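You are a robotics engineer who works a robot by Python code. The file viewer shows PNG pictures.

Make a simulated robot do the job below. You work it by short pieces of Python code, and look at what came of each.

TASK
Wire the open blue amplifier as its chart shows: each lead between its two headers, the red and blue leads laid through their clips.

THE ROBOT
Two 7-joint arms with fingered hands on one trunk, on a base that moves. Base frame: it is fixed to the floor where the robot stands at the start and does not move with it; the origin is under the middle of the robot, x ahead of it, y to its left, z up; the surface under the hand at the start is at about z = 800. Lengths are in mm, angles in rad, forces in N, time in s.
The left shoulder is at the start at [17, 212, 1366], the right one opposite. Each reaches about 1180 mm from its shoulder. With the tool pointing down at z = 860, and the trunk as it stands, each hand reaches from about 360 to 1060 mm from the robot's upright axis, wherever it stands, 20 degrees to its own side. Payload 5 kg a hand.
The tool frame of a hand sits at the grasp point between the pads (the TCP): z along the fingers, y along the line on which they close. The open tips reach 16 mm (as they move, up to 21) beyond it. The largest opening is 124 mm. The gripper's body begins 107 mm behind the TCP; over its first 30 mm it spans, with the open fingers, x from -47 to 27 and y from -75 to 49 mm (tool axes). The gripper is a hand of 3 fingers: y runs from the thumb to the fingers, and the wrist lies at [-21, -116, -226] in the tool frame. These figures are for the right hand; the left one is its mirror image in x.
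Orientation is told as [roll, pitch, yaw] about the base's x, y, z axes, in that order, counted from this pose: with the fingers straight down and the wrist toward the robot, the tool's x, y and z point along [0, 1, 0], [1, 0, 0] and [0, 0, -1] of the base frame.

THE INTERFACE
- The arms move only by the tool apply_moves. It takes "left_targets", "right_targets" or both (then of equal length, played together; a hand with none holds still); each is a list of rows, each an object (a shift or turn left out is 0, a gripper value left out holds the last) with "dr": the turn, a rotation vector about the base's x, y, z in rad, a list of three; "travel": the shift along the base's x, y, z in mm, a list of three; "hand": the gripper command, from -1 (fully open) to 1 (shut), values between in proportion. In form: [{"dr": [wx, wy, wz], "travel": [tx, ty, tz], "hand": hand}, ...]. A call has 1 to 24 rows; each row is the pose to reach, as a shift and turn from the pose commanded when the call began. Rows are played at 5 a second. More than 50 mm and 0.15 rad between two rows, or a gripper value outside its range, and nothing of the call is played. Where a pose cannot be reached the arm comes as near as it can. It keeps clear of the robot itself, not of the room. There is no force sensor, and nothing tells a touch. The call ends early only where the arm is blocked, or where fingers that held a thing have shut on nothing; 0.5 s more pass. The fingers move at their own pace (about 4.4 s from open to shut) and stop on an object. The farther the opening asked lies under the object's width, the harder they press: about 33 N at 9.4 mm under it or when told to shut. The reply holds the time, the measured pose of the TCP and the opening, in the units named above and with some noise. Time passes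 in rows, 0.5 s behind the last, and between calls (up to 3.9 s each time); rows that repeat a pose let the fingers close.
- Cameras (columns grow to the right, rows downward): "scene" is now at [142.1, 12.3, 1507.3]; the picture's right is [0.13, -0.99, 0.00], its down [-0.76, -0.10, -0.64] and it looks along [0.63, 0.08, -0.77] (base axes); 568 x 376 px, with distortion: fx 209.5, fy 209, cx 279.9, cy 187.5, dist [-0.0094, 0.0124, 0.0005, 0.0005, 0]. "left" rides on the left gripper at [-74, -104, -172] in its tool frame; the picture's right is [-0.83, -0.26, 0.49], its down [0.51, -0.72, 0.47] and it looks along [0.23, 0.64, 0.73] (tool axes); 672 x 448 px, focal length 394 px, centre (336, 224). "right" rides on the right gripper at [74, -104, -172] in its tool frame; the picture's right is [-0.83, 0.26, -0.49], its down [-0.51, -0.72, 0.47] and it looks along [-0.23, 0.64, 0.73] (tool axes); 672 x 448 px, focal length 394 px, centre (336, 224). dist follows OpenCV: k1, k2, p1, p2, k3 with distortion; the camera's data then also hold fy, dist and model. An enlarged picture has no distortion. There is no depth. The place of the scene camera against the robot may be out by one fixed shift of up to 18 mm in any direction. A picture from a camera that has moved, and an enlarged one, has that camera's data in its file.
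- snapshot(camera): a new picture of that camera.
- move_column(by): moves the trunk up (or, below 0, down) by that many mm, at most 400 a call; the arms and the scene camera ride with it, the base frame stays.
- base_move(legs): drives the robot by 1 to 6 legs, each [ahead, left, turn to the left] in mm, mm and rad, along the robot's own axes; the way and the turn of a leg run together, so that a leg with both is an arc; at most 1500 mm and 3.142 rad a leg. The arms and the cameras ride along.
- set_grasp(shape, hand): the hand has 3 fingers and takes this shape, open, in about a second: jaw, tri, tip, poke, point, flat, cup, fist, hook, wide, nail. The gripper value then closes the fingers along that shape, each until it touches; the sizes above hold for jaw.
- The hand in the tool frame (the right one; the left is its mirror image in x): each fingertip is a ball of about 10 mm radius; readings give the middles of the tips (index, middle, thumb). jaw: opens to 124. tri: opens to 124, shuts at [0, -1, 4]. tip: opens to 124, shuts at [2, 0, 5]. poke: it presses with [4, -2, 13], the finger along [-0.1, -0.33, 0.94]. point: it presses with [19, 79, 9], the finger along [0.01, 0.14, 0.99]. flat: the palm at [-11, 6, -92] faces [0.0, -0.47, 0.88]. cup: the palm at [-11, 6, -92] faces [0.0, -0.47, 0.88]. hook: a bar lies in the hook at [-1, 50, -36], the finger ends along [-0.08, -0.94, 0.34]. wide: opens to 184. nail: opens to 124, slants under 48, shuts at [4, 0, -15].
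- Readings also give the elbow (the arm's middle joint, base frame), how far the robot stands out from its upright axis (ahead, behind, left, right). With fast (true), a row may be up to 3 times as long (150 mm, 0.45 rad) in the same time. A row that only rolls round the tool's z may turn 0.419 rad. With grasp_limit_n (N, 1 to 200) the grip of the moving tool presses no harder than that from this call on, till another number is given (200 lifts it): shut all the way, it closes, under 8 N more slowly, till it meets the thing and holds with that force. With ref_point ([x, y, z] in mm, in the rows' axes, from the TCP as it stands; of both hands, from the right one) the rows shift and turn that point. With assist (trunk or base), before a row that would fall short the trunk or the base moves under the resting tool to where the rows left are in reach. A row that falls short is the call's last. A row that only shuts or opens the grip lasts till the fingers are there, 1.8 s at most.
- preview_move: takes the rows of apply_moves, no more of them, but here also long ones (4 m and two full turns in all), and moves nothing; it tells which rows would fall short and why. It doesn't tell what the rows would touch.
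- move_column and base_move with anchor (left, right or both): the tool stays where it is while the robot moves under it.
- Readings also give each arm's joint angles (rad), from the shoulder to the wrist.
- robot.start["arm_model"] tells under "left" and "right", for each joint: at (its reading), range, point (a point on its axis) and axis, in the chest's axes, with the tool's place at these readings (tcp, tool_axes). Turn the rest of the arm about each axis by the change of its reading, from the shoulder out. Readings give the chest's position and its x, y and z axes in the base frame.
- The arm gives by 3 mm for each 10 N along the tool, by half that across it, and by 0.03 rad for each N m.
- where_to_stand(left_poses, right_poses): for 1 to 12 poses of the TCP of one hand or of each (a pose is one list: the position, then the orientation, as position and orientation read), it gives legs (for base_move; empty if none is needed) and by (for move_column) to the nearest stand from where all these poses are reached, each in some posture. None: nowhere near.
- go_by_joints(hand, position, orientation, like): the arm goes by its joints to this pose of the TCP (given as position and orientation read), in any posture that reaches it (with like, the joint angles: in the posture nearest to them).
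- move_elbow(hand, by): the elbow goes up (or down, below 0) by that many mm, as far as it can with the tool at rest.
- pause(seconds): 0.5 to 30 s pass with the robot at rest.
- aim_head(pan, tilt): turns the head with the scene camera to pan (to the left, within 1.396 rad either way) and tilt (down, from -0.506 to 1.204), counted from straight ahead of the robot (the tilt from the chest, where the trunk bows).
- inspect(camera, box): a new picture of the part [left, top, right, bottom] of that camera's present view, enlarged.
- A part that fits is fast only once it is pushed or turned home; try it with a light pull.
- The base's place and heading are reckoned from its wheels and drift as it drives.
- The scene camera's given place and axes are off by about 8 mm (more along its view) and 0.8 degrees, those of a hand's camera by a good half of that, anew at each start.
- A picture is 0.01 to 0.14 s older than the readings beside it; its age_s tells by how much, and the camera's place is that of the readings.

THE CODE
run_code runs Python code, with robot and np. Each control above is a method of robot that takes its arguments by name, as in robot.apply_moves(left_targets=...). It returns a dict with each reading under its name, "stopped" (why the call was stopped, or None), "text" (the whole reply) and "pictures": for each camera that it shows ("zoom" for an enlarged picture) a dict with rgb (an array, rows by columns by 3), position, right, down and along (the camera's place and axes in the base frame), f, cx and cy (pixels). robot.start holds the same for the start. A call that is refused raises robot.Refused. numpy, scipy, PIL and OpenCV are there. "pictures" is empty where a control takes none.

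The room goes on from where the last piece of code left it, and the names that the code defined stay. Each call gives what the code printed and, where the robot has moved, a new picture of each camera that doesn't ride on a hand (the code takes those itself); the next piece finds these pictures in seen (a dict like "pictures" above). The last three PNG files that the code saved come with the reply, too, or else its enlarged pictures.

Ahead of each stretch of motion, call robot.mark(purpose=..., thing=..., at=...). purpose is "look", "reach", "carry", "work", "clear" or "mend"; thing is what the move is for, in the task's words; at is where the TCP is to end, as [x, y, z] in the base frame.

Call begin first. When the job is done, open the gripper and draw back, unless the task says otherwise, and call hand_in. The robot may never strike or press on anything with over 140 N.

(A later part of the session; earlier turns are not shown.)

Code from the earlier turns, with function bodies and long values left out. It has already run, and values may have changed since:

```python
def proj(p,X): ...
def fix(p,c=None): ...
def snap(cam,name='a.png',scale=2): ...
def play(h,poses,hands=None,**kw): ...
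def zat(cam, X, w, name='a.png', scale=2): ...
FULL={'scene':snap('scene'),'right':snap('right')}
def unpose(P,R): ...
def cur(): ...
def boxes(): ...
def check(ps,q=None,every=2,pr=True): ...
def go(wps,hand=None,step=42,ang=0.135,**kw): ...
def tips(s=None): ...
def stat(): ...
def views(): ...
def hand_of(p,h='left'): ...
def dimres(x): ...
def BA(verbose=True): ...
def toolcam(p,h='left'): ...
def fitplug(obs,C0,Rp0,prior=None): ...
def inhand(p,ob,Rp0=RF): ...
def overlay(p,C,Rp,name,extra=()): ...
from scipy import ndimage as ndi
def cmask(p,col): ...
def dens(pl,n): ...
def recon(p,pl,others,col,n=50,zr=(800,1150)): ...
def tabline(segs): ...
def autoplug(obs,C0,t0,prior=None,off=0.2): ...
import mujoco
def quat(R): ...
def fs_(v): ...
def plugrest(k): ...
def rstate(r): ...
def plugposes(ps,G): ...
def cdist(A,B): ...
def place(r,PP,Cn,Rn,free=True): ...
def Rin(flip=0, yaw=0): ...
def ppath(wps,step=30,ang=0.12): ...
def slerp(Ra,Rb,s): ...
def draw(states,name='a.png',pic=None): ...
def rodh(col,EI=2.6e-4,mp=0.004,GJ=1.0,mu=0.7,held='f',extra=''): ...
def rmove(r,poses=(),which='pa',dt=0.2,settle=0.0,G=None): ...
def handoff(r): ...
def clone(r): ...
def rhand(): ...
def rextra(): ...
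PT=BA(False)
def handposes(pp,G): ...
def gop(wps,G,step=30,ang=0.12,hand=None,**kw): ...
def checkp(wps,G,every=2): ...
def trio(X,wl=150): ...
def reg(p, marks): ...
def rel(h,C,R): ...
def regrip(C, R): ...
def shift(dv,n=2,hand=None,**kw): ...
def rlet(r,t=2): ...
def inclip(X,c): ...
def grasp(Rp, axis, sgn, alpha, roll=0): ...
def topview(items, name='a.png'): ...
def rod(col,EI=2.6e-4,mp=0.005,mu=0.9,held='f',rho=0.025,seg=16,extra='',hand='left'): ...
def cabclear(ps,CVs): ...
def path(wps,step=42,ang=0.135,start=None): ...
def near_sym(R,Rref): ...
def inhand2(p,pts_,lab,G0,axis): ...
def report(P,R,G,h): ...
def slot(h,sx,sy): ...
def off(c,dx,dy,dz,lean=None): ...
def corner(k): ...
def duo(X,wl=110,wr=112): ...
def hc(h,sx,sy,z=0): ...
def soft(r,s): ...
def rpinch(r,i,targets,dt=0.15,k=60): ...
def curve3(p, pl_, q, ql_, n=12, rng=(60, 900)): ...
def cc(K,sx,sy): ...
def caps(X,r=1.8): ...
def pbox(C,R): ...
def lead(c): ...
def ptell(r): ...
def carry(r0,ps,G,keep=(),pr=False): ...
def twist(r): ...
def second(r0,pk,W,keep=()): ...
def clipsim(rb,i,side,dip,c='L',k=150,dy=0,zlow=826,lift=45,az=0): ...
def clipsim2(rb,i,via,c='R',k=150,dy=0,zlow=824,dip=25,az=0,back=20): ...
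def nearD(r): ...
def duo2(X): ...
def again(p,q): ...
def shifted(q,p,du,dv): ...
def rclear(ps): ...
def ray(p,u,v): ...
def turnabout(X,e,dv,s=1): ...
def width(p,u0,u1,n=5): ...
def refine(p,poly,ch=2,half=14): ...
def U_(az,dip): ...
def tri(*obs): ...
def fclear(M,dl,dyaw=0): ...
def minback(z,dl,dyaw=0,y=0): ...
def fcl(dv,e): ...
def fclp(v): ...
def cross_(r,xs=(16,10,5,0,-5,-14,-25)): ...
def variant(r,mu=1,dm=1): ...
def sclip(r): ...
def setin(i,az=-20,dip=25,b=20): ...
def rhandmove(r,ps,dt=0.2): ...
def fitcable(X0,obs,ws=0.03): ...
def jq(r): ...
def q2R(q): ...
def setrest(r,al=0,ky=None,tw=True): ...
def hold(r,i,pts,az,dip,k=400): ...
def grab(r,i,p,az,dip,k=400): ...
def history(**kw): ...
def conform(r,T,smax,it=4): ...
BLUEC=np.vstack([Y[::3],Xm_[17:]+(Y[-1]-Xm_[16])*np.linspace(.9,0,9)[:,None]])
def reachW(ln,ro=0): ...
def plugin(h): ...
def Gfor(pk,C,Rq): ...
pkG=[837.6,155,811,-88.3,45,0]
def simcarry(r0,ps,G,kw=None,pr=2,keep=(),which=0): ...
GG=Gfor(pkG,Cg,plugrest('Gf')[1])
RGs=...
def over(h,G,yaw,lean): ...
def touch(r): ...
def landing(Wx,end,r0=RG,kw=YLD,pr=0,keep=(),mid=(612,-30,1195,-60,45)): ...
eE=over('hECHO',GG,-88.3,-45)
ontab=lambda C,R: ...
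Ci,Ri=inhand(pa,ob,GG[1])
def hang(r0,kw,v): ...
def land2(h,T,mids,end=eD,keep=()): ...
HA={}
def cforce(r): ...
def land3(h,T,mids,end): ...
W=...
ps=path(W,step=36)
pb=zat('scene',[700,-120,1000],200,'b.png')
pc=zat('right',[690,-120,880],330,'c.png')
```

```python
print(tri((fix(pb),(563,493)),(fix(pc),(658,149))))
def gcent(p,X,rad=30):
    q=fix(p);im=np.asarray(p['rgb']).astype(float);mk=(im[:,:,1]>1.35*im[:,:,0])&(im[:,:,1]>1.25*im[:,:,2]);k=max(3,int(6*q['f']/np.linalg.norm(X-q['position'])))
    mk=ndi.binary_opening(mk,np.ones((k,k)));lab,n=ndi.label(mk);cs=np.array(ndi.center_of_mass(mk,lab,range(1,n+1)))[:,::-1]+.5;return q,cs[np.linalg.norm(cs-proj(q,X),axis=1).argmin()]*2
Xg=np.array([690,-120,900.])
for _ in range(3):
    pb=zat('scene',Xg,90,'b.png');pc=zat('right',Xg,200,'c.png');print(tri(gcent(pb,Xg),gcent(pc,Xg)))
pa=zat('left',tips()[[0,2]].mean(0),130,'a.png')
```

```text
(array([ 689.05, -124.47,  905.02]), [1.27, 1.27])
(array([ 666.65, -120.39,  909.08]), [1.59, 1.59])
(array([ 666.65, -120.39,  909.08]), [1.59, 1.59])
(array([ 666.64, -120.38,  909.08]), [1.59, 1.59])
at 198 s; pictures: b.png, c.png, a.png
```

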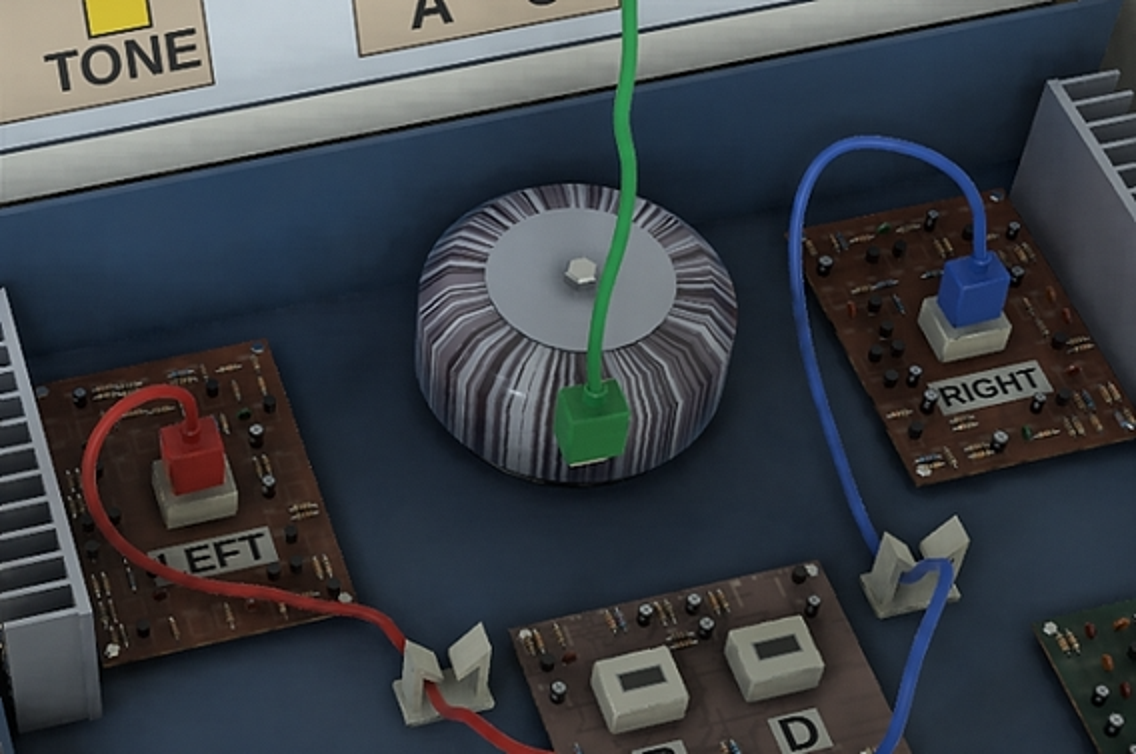

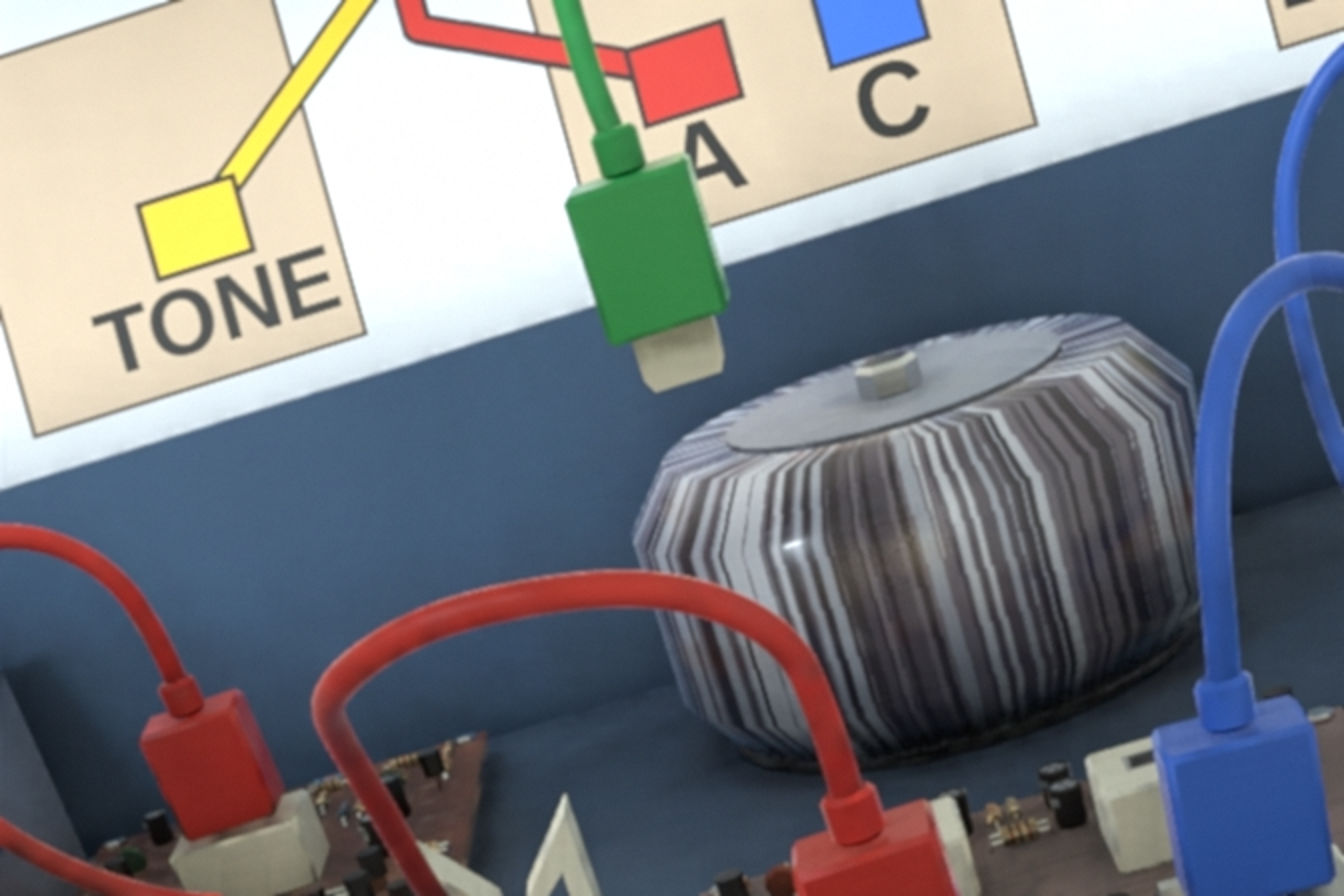

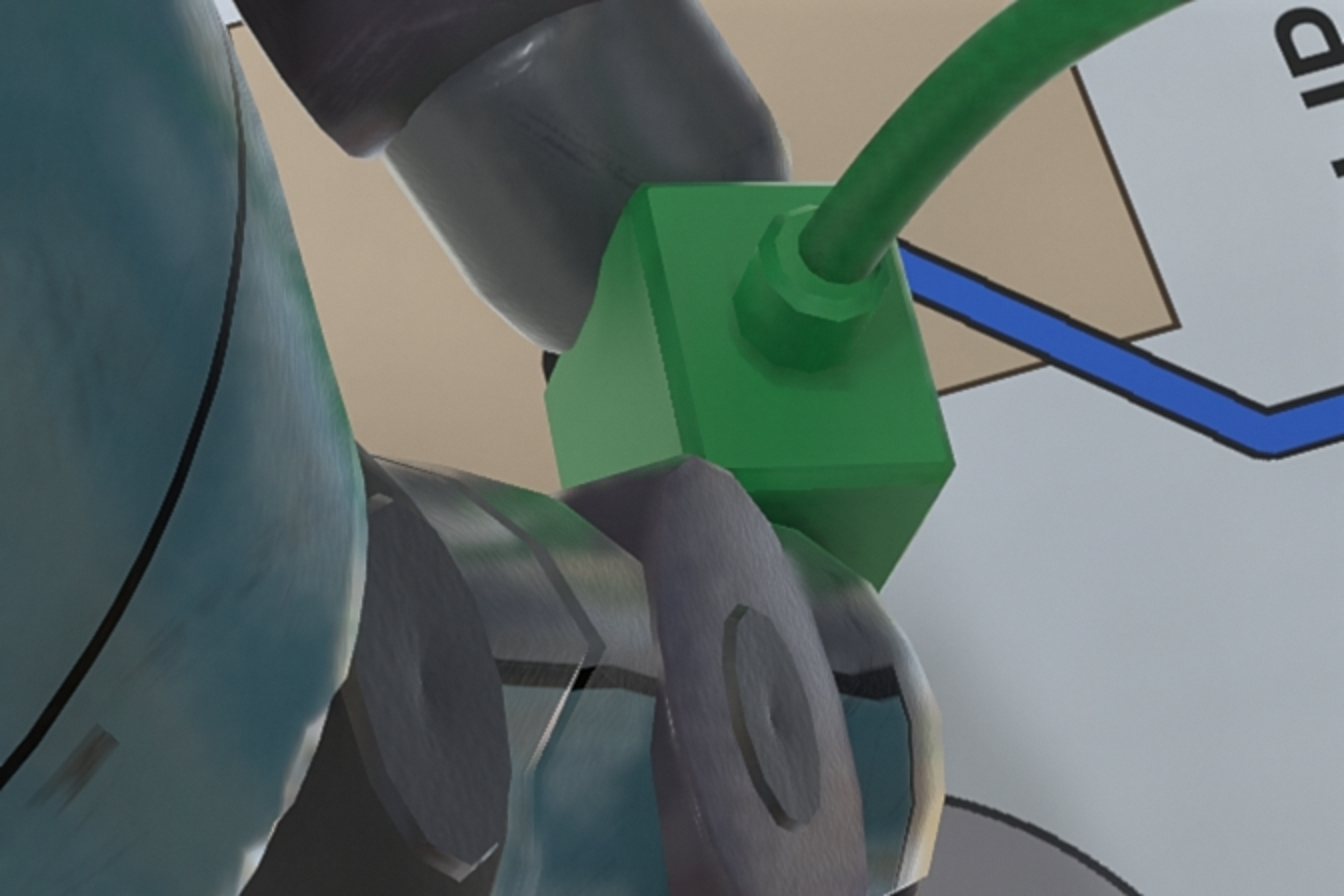

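```python
ob={'+-+':(544,397),'--+':(639,186),'-+-':(955,466),'boot':(831,258)}
Ci,Ri=inhand(pa,ob,Ri);GR=(Ci,Ri)
def hoverpose(h,G,dz,flip=0): return unpose(*handposes([(PT[h]+[0,0,dz],Rin(flip))],G)[0])
e1=hoverpose('hECHO',GR,26);print(e1)
td=np.array([790,-112,1080,-88,35,0.]);mid=td+(e1-td)*.5+[-15,0,8,0,0,0]
W=[td+[0,0,30,0,0,0],td,mid,e1+[8,6,22,0,5,0],e1]
ps=path(W,step=26);print(len(ps));check(ps,every=3);print(cabclear(ps[-6:],[BLUEC]),rclear(ps[-8:]))
its=[]
for r,kw,v in HA[-88][1:]:
    o=rstate(r)[1]-v[:3];r,_=simcarry(r,path([cur()],step=8,start=v),GG,kw,pr=0);r,it=simcarry(r,ps,GR,kw,pr=0);print(ptell(r),touch(r));its.append(it[-1])
topview(its)
```

```text
fit rms mm 0.13 max 0.28
plug in tool [-4.45 -1.19  7.09] turn about t,w,n [-4.85 -1.01  2.93] tips in plug [[  1.15 -15.61   3.  ]
 [ -0.07  16.35   4.36]]
[ 574.96 -295.53  854.85  -83.78  -46.14    0.77]
18
2 [ 790 -112 1091  -88   35    0] [ 1.63  0.33 -1.58  1.78  0.88 -0.85 -0.07] [ 583  433 1309] err 0.0 [(135, 'chart', 5), (198, 'wallB', 0)]
5 [ 758 -134 1031  -87   25    0] [ 1.57  0.28 -1.6   1.72  0.99 -0.84 -0.07] [ 584  410 1280] err 0.0 [(134, 'chart', 5), (147, 'wallB', 0)]
8 [ 701 -177  999  -87    6    0] [ 1.52  0.19 -1.57  1.6   1.31 -0.88 -0.12] [ 586  368 1256] err 0.0 [(122, 'trafo', 0), (152, 'wallB', 0)]
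11 [ 651 -219  959  -85  -12    0] [ 1.42  0.09 -1.53  1.43  1.56 -0.94 -0.2 ] [ 576  321 1209] err 0.0 [(101, 'trafo', 5), (122, 'sinkR', 0)]
14 [ 608 -265  915  -84  -29    1] [ 1.29 -0.03 -1.48  1.21  1.77 -1.01 -0.29] [ 551  264 1155] err 0.0 [(79, 'sinkR', 12), (83, 'roomR', 4)]
17 [ 575 -296  855  -84  -46    1] [ 1.14 -0.17 -1.42  0.88  1.95 -1.14 -0.46] [ 508  197 1104] err 0.0 [(30, 'sinkR', 13), (33, 'floor', 5)]
[(54, 5), (40, 5), (34, 5), (33, 6), (33, 6), (21, 7)] [246, 228, 211, 196, 184, 173, 162, 155]
free plug [ 699. -122.  822.] head 20 pitch -13 roll 7 tw 58 [52, 3]
free plug [ 695. -127.  822.] head 13 pitch -23 roll 0 tw 50 [44, 3]
free plug [ 696. -125.  822.] head 17 pitch -27 roll 0 tw 48 [49, 3]
at 198 s; pictures: a.png
```

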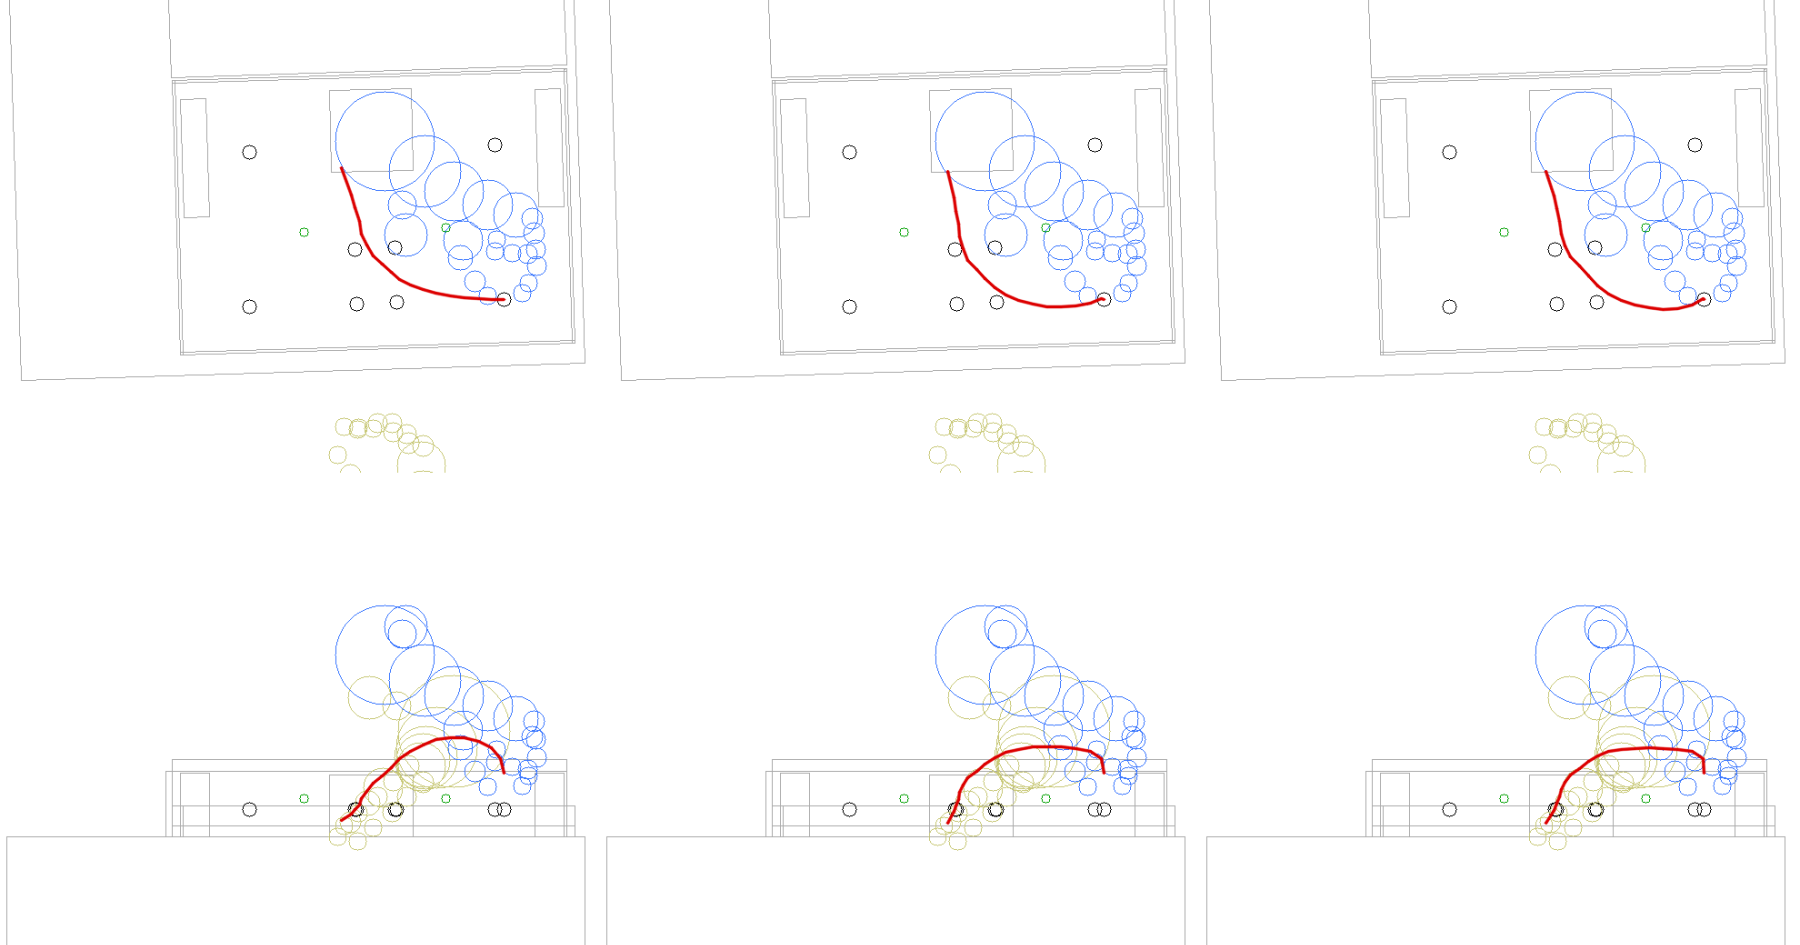

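```python
HN=[]
for r,kw,v in HA[-88][1:]:
    r,_=simcarry(r,path([cur()],step=8,start=v),GR,kw,pr=0);r['m'].dof_damping[:]*=10;rmove(r,settle=4);r['m'].dof_damping[:]/=10;HN.append((r,kw));print(ptell(r))
for tx,ty in((768,-120),(775,-128),(780,-120),(783,-135)):
  for dm_ in([-15,0,8],[-20,0,-5]):
    td=np.array([tx,ty,1080,-88,35,0.]);mid=td+(e1-td)*.5+[*dm_,0,0,0];W=[td+[0,0,30,0,0,0],td,mid,e1+[8,6,22,0,5,0],e1];ps=path(W,step=23);out=[]
    for r,kw in HN:
        r,it=simcarry(r,ps+[(ps[-1][0]-[0,0,z],ps[-1][1]) for z in(8,16)],GR,kw,pr=0);out.append(ptell(r)[10:]+str(cforce(r)))
    print(tx,ty,dm_,len(ps),*out,sep='\n   ')
```

```text
free plug [ 685. -118.  902.] head -96 pitch -87 roll 79 tw 0
free plug [ 669. -119.  908.] head -121 pitch -87 roll 54 tw 0
free plug [ 676. -118.  903.] head -127 pitch -87 roll 49 tw 0
768
   -120
   [-15, 0, 8]
   19
   [ 678. -155.  820.] head -3 pitch -12 roll 0 tw 33[np.float64(10.803943551590152), [569, -181, 882]]
   [ 665. -156.  823.] head -2 pitch -24 roll -2 tw 26[0, None]
   [ 671. -159.  822.] head -0 pitch -15 roll -1 tw 11[0, None]
768
   -120
   [-20, 0, -5]
   19
   [ 678. -154.  820.] head -3 pitch -11 roll 0 tw 32[np.float64(10.008701596489004), [568, -181, 882]]
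   [ 665. -155.  823.] head -3 pitch -28 roll -2 tw 30[0, None]
   [ 671. -158.  822.] head 1 pitch -14 roll -0 tw 11[0, None]
775
   -128
   [-15, 0, 8]
   19
   [ 682. -165.  821.] head -8 pitch -12 roll 0 tw 32[np.float64(12.760157656012808), [571, -182, 884]]
   [ 673. -168.  821.] head -5 pitch -16 roll -2 tw 19[0, None]
   [ 676. -166.  821.] head -4 pitch -11 roll -4 tw 14[0, None]
775
   -128
   [-20, 0, -5]
   19
   [ 681. -164.  821.] head -8 pitch -12 roll 0 tw 31[np.float64(12.184511528206269), [570, -182, 884]]
   [ 673. -170.  821.] head -8 pitch -16 roll -3 tw 21[0, None]
   [ 677. -166.  821.] head -5 pitch -11 roll -2 tw 12[0, None]
780
   -120
   [-15, 0, 8]
   20
   [ 689. -149.  821.] head 1 pitch -16 roll 0 tw 45[np.float64(26.58580238889519), [576, -186, 890]]
   [ 679. -155.  820.] head 0 pitch -7 roll -0 tw 19[0, None]
   [ 682. -151.  820.] head 2 pitch -10 roll -0 tw 16[0, None]
780
   -120
   [-20, 0, -5]
   20
   [ 690. -149.  821.] head 1 pitch -17 roll 0 tw 47[np.float64(20.104063239837245), [577, -186, 890]]
   [ 679. -155.  820.] head -0 pitch -7 roll -0 tw 20[0, None]
   [ 684. -152.  820.] head 0 pitch -9 roll -0 tw 18[0, None]
783
   -135
   [-15, 0, 8]
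   20
   [ 683. -168.  821.] head -10 pitch -13 roll 0 tw 32[np.float64(15.183283977086877), [572, -183, 886]]
   [ 674. -175.  821.] head -11 pitch -11 roll -6 tw 20[0, None]
   [ 674. -171.  821.] head -7 pitch -12 roll -7 tw 15[0, None]
783
   -135
   [-20, 0, -5]
   20
   [ 682. -167.  821.] head -10 pitch -12 roll 0 tw 31[np.float64(13.143873655812147), [571, -182, 885]]
   [ 674. -175.  821.] head -11 pitch -14 roll -3 tw 19[0, None]
   [ 674. -171.  821.] head -8 pitch -11 roll -6 tw 14[0, None]
at 198 s; pictures: none, as the robot has not moved
```

```python
td=np.array([774,-117,1080,-88,35,0.]);mid=td+(e1-td)*.5+[-17,0,3,0,0,0];W=[td+[0,0,30,0,0,0],td,mid,e1+[8,6,22,0,5,0],e1];ps=path(W,step=23)
play('left',ps,[1]*len(ps));stat()
pb=zat('scene',[630,-200,850],130,'b.png');pa=snap('left','a.png');pc=zat('right',[600,-220,860],330,'c.png')
```

```text
t 202.9 None cmd [ 574.96 -295.53  854.85  -83.78  -46.14    0.77] meas [ 575.58 -295.15  855.21  -83.62  -46.17    1.16] w 10.8 tips [[-4.1, 13.8, 4.5], [12.3, -1.6, -70.9], [3.9, -16.3, 2.3]] q [1.166, -0.169, -1.468, 0.871, 2.009, -1.124, -0.473] elb [514.0, 193.6, 1114.0]
at 203 s; pictures: scene, b.png, a.png, c.png
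```

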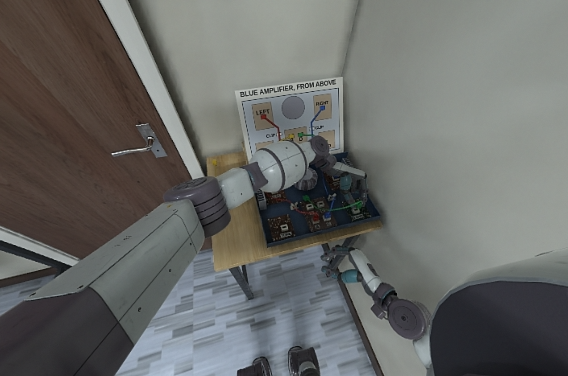

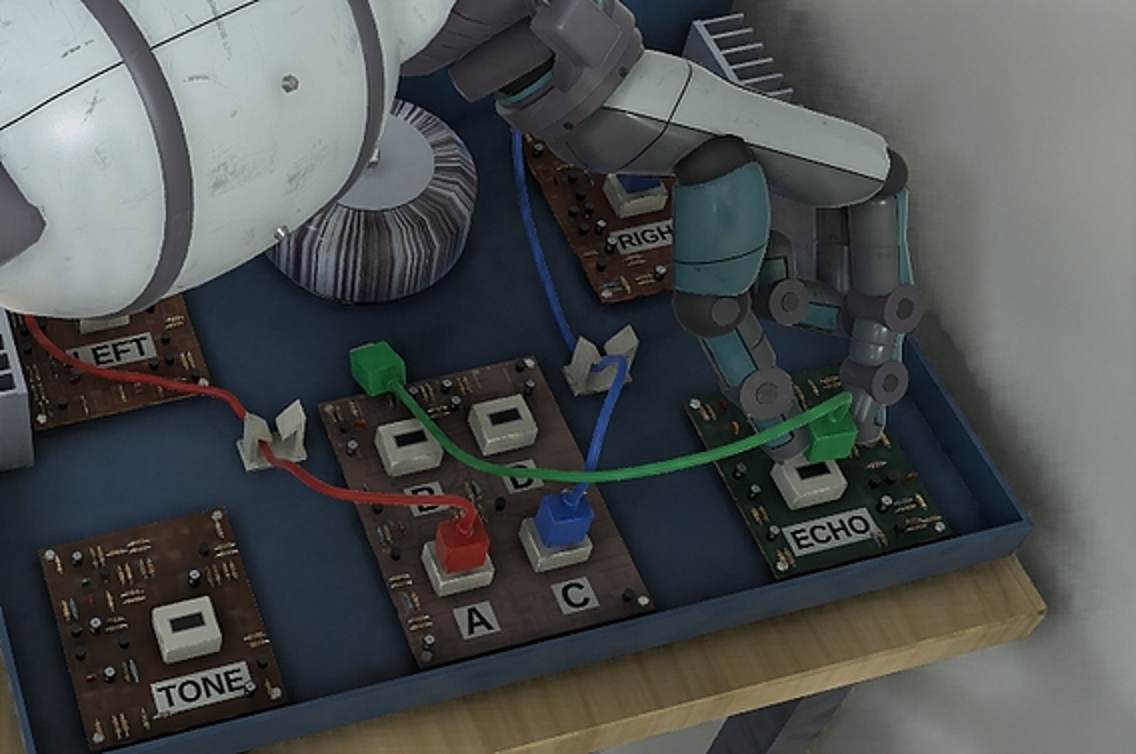

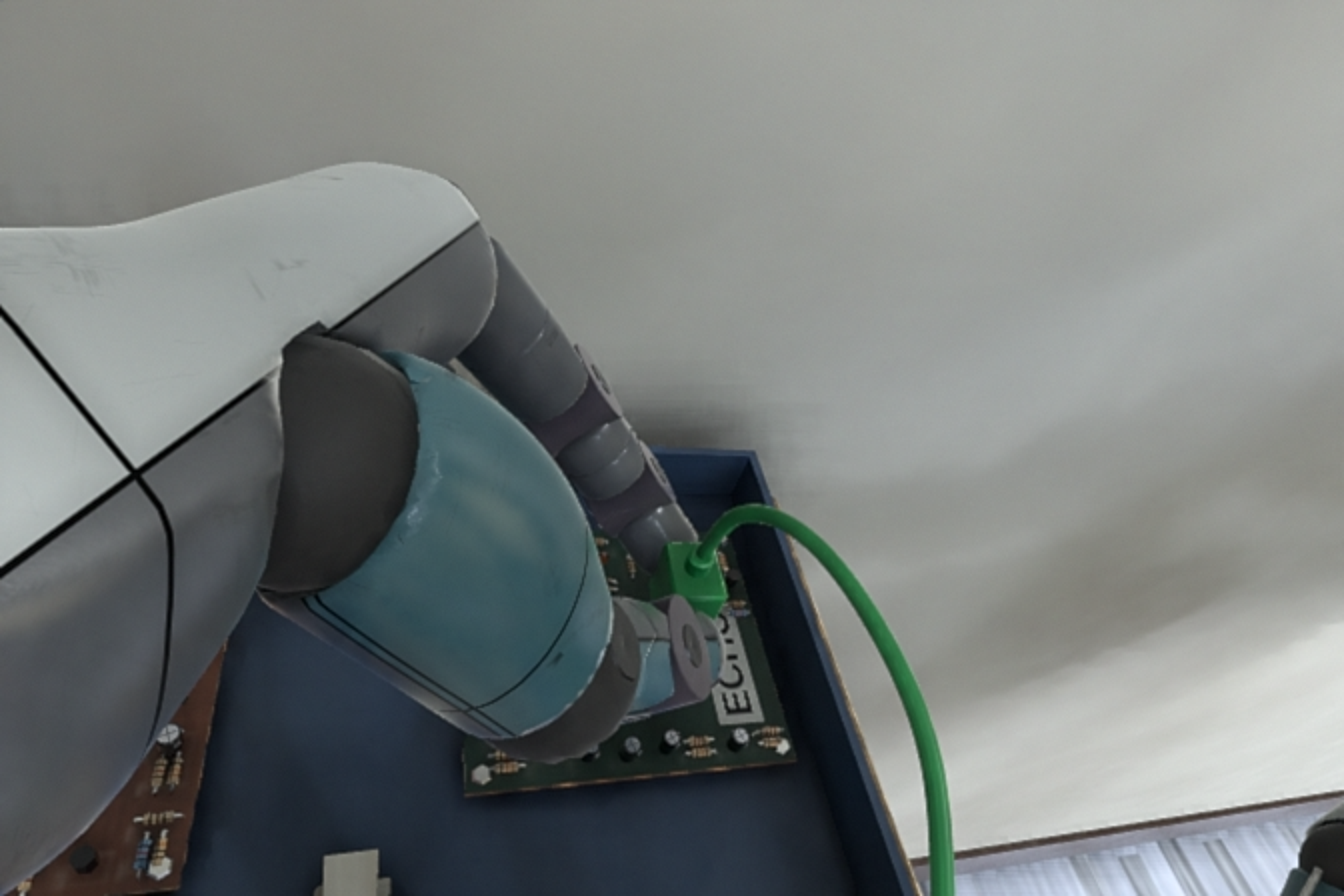

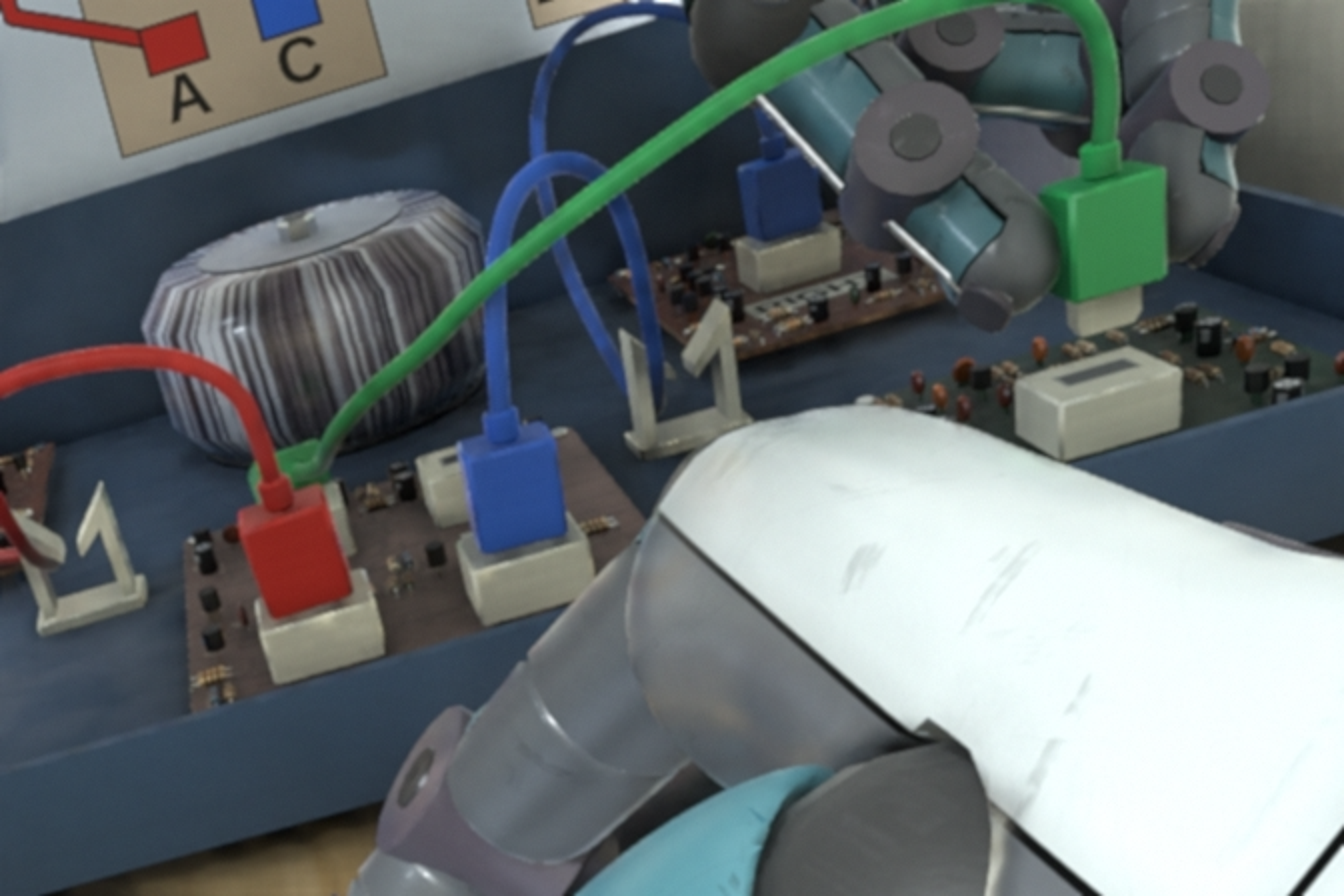

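```python
import inspect as _i
print(cur())
```

```text
[ 574.96 -295.53  854.85  -83.78  -46.14    0.77]
at 203 s; pictures: none, as the robot has not moved
```

```python
H='hECHO'
pb,pc=duo2(PT[H]+[0,0,14])
print(Ci,Ri); rel(H,Ci,Ri)
overlay(fix(pb),Ci,Ri,'a.png',[slot(H,i,j) for i in(-1,1) for j in (-1,1)]+[hc(H,i,j) for i in(-1,1) for j in (-1,1)])
for p in (pb,pc):
    print(p['cam'],p['position'],p['f'])
    for i in (-1,1):
        for j in (-1,1):
            print(i,j,'slot',proj(fix(p),slot(H,i,j))*2,'hc',proj(fix(p),hc(H,i,j))*2)
    for k in ['+++','++-','+-+','+--','-++','-+-','--+','---','boot','t++','t+-','t-+','t--']:
        print(k,proj(fix(p),Ci+Ri@corner(k))*2)
```

```text
[-4.45 -1.19  7.09] [[ 0.72  0.05  0.69]
 [ 0.01 -1.    0.07]
 [ 0.69 -0.04 -0.72]]
tongue tip from slot [-553.01  310.48 -809.99] centre [-565.99  310.7  -822.47] turn xyz [   2.87 -133.85   -2.2 ]
scene [ 243.1   75.9 1503.5] 2917.8
-1 -1 slot [602.75 443.03] hc [655.12 476.21]
-1 1 slot [505.74 466.56] hc [496.87 514.82]
1 -1 slot [579.54 402.76] hc [586.56 358.09]
1 1 slot [482.94 426.07] hc [430.27 395.6 ]
+++ [-826.34 5681.65]
++- [-800.35 5760.17]
+-+ [-915.53 5720.06]
+-- [-890.56 5799.33]
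-++ [-809.62 5772.38]
-+- [-783.48 5851.85]
--+ [-898.55 5811.01]
--- [-873.43 5891.23]
boot [-835.79 5860.91]
t++ [-841.78 5680.65]
t+- [-836.03 5698.17]
t-+ [-894.88 5703.5 ]
t-- [-889.26 5721.12]
right [ 260.7 -147.2  952.6] 2364.4
-1 -1 slot [775.26 655.53] hc [894.2  663.98]
-1 1 slot [560.8  717.13] hc [539.55 765.62]
1 -1 slot [724.94 632.03] hc [742.7  595.58]
1 1 slot [514.36 692.64] hc [406.55 692.49]
+++ [  260.09 16691.75]
++- [  327.64 17286.49]
+-+ [   -5.08 16734.  ]
+-- [   50.55 17329.64]
-++ [  360.23 17210.06]
-+- [  433.45 17838.18]
--+ [   90.71 17252.14]
--- [  151.6  17881.12]
boot [  291.52 17715.73]
t++ [  188.14 16703.14]
t+- [  202.19 16833.2 ]
t-+ [   29.62 16728.4 ]
t-- [   42.12 16858.58]
at 203 s; pictures: b.png, c.png, a.png
```

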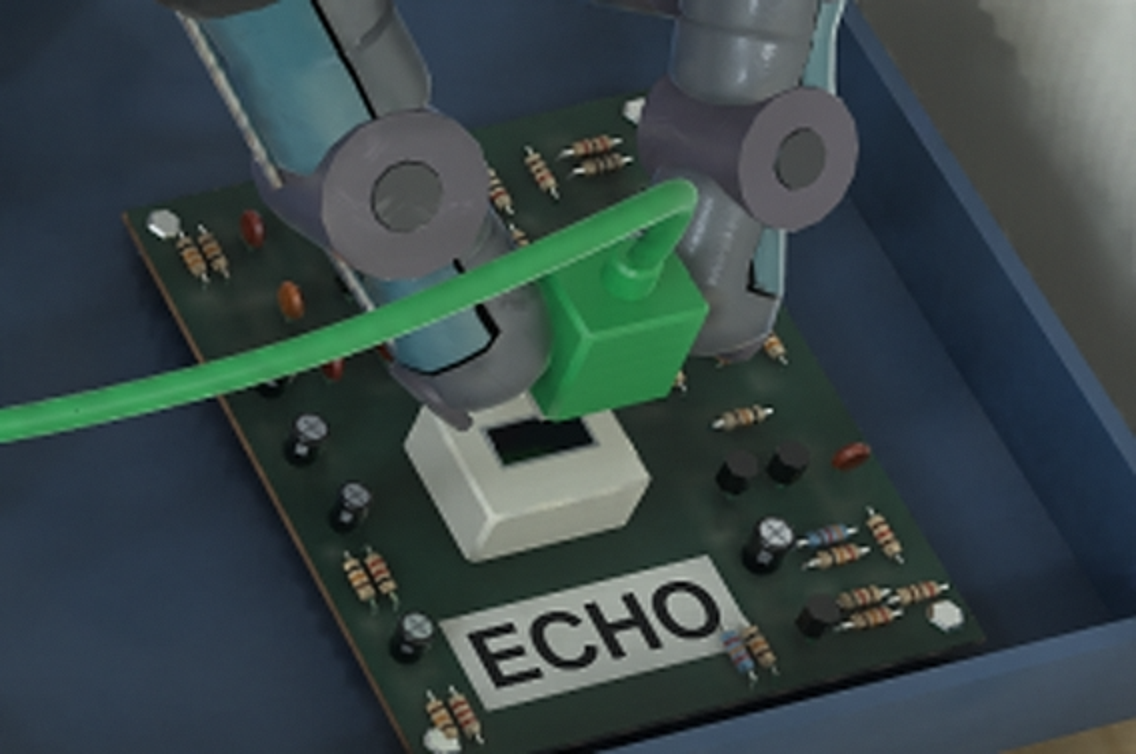

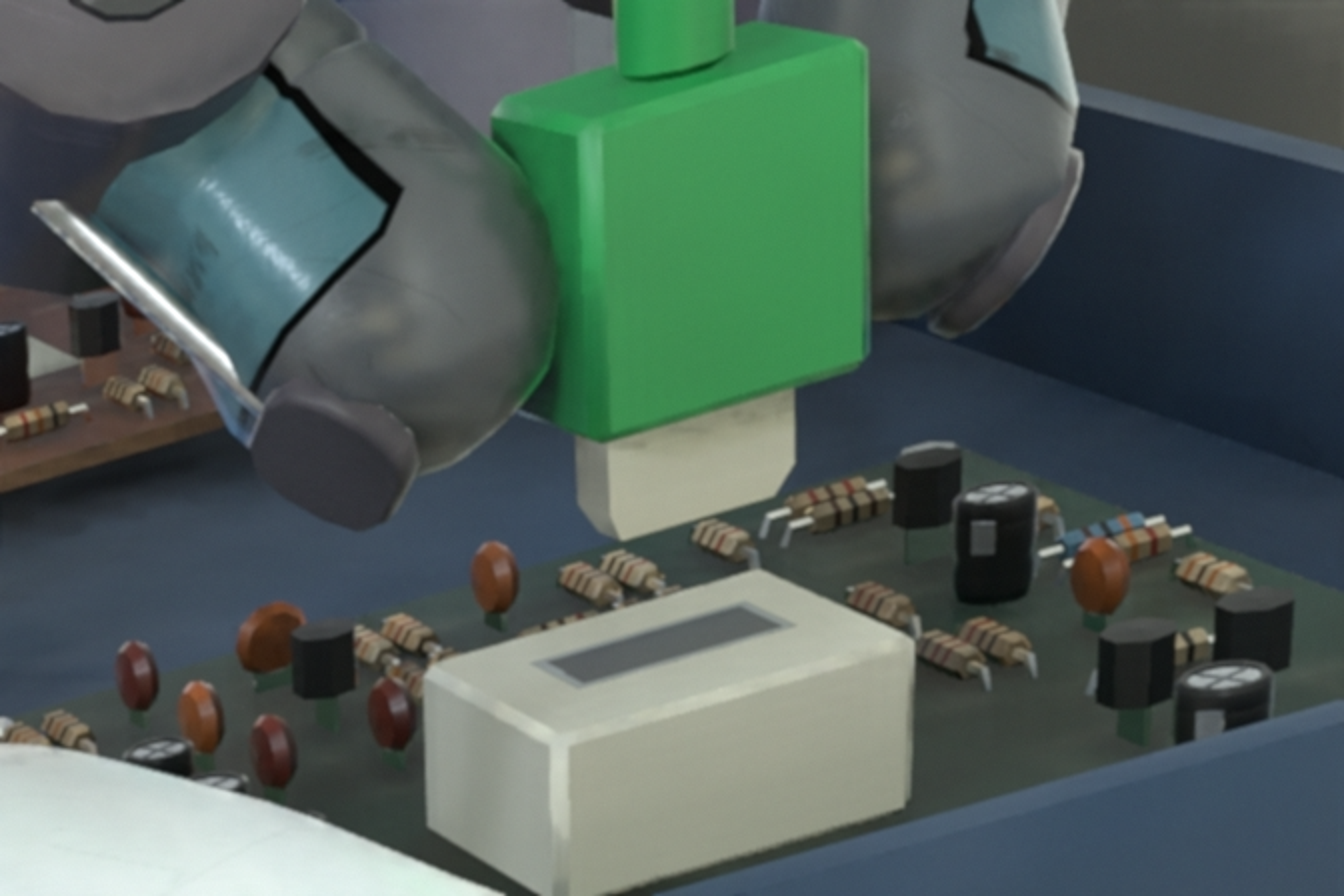

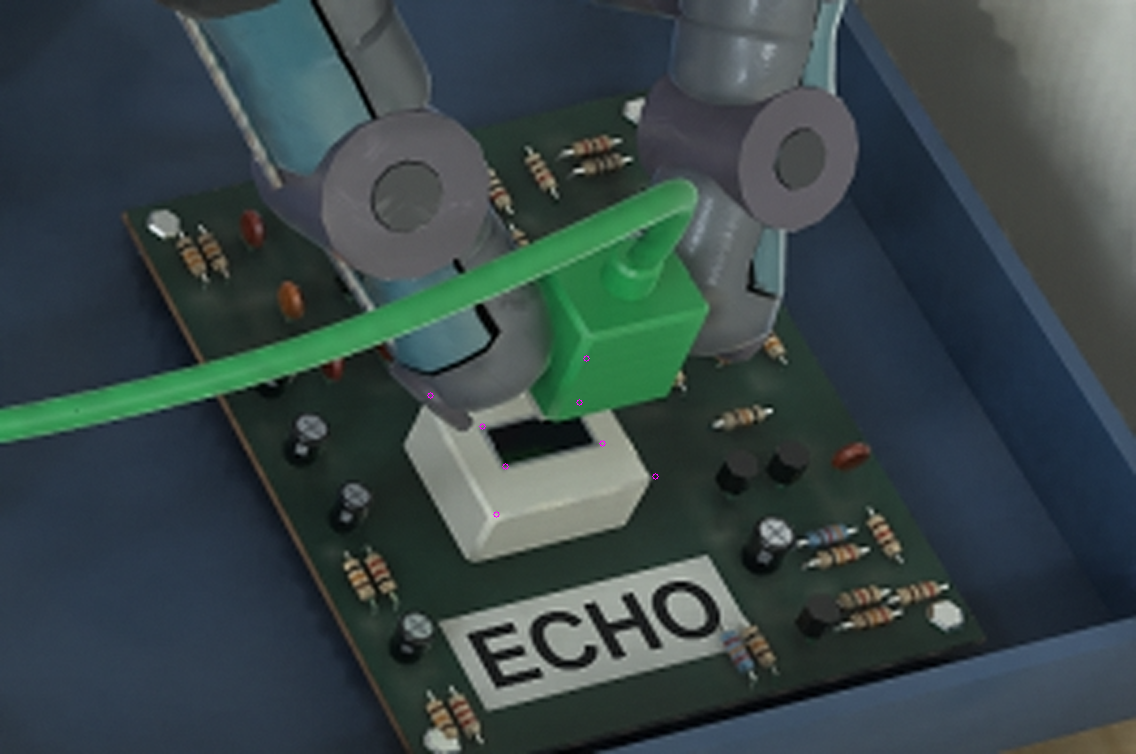

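```python
qb=reg(pb,[(slot(H,-1,-1),(598,443)),(slot(H,-1,1),(503,467)),(slot(H,1,1),(481,427)),(hc(H,-1,-1),(651,477)),(hc(H,-1,1),(493,515))])
qc=reg(pc,[(slot(H,-1,-1),(793,624)),(slot(H,-1,1),(580,686)),(slot(H,1,-1),(744,602)),(slot(H,1,1),(533,663)),(hc(H,-1,-1),(914,636)),(hc(H,-1,1),(558,738)),(hc(H,1,-1),(762,568)),(hc(H,1,1),(424,664))])
ob_b={'-+-':(585,333),'---':(710,305),'--+':(675,248),'++-':(548,421),'+--':(668,395)}
ob_c={'-+-':(592,122),'---':(867,39),'-++':(490,98),'--+':(760,19),'++-':(598,445),'+--':(870,362),'s+-':(608,512),'s--':(796,462),'s++':(579,500),'t+-':(622,541),'t--':(779,494)}
C,R=fitplug([(qb,ob_b),(qc,ob_c)],PT[H]+[0,0,26],Rin(0));rel(H,C,R)
overlay(qb,C,R,'a.png');overlay(qc,C,R,'b.png')
print(tips())
```

```text
scene reg [ 0.1  -0.03 -0.08  0.04  0.38 -0.08] res [ 0.63  0.24 -0.36  0.01 -0.75 -0.23  0.31 -0.16  0.21  0.13]
right reg [-0.57  1.14  0.55 -1.61 -0.92  0.21] res [ 0.74  1.   -0.37  0.99 -0.1   0.4  -0.26  0.39  0.02 -0.97  0.06 -0.83
 -0.29 -0.73  0.06  0.02]
fit rms mm 0.55 max 2.29
tongue tip from slot [-1.12 -1.18  8.84] centre [-0.22 -1.15 26.82] turn xyz [-0.18  2.88 -3.  ]
[[ 574.78 -309.12  857.25]
 [ 638.79 -288.    897.83]
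 [ 578.95 -278.42  853.42]]
at 203 s; pictures: a.png, b.png
```

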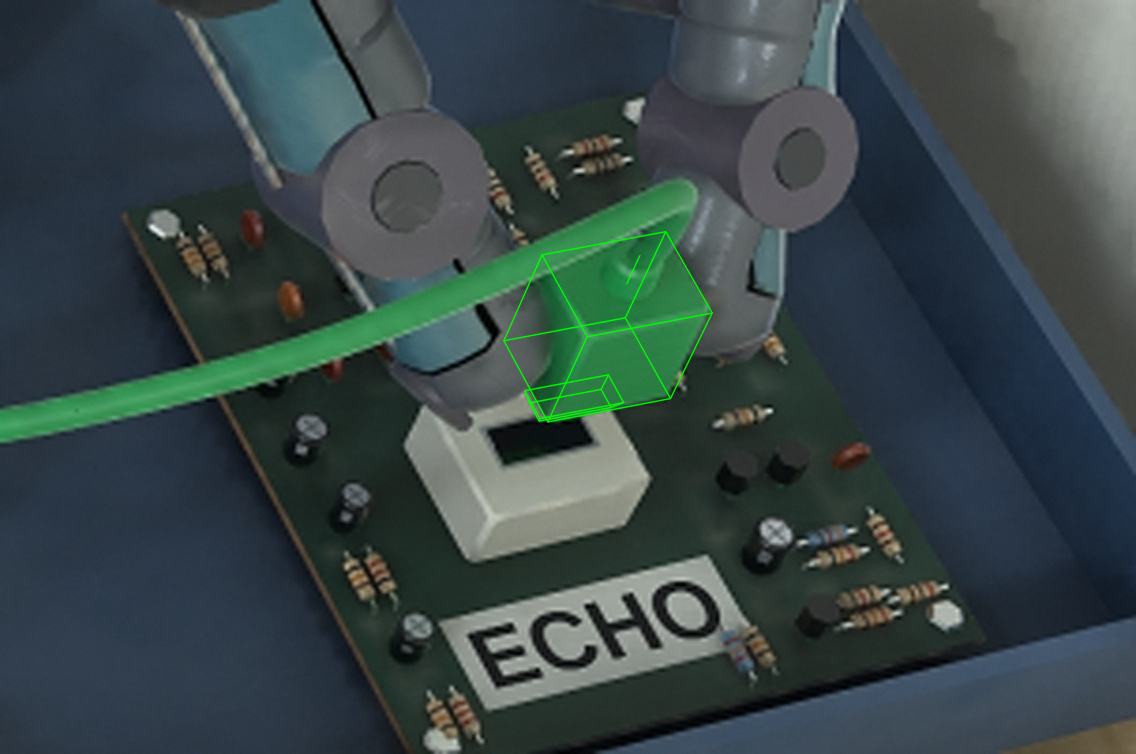

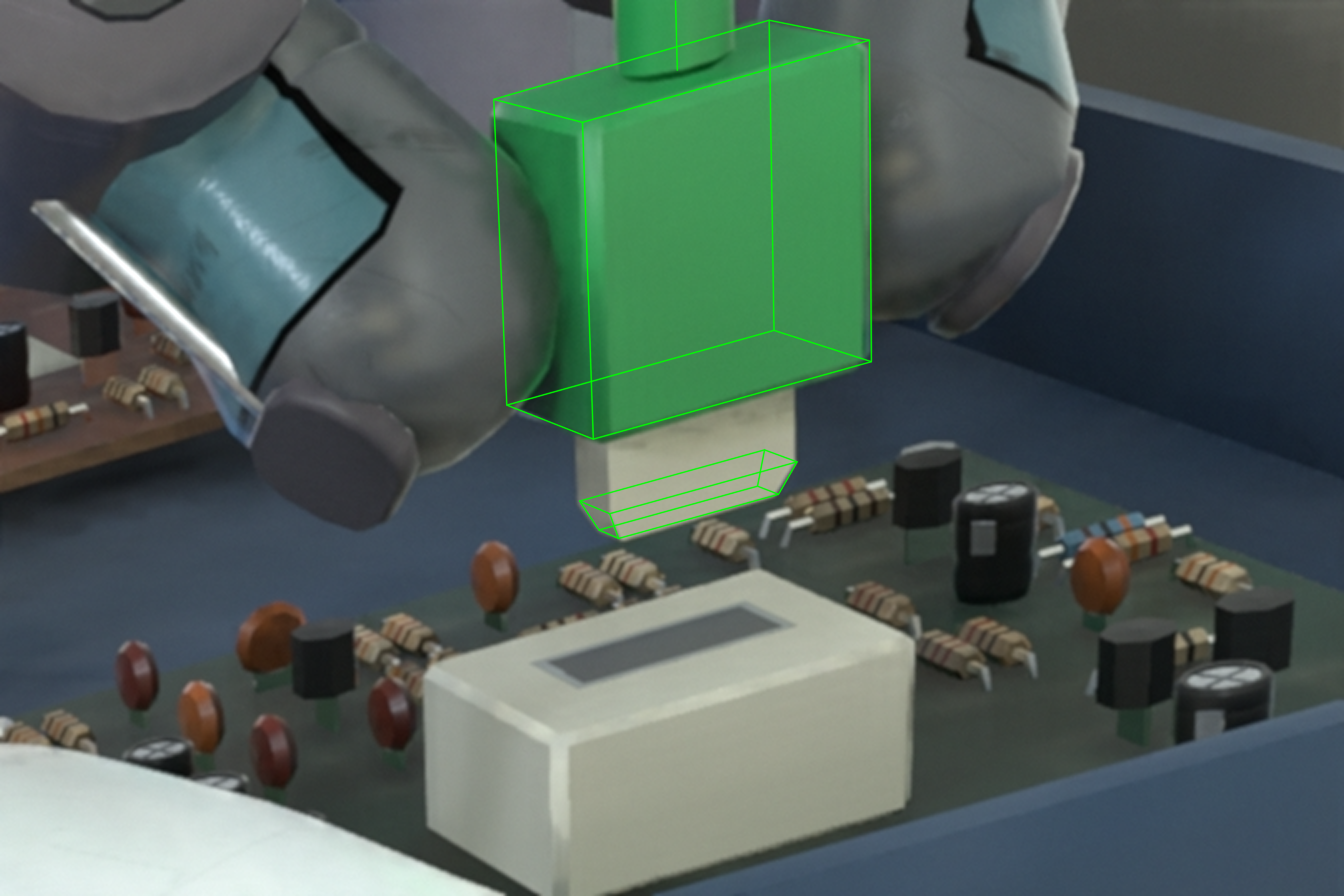

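```python
ob_b.pop('--+');ob_c.pop('--+')
C,R=fitplug([(qb,ob_b),(qc,ob_c)],C,R);rel(H,C,R)
G=regrip(C,R)
tgt=(PT[H]+[0,0,19.5],Rin(0))
hp=handposes([tgt],G)[0];print(unpose(*hp))
robot.mark(purpose='carry',thing='green lead plug into the ECHO header',at=[float(v) for v in hp[0]])
gop([tgt],G,step=5)
pb,pc=duo2(PT[H]+[0,0,14])
overlay(again(pc,qc),*tgt,'a.png')
```

```text
fit rms mm 0.2 max 0.5
tongue tip from slot [-0.52 -1.4   8.59] centre [ 0.5  -1.39 26.56] turn xyz [-0.08  3.26 -1.41]
[ 574.46 -294.06  848.01  -82.57  -42.88    0.48]
t 204.5 None cmd [ 574.46 -294.06  848.01  -82.57  -42.88    0.48] meas [ 573.11 -294.65  850.01  -82.86  -43.26    0.31] w 11.3 tips [[-1.9, 15.4, 5.0], [12.9, -1.3, -71.3], [-0.7, -17.6, 3.3]] q [1.164, -0.134, -1.484, 0.946, 1.965, -1.056, -0.442] elb [518.4, 210.3, 1110.5]
at 205 s; pictures: scene, b.png, c.png, a.png
```

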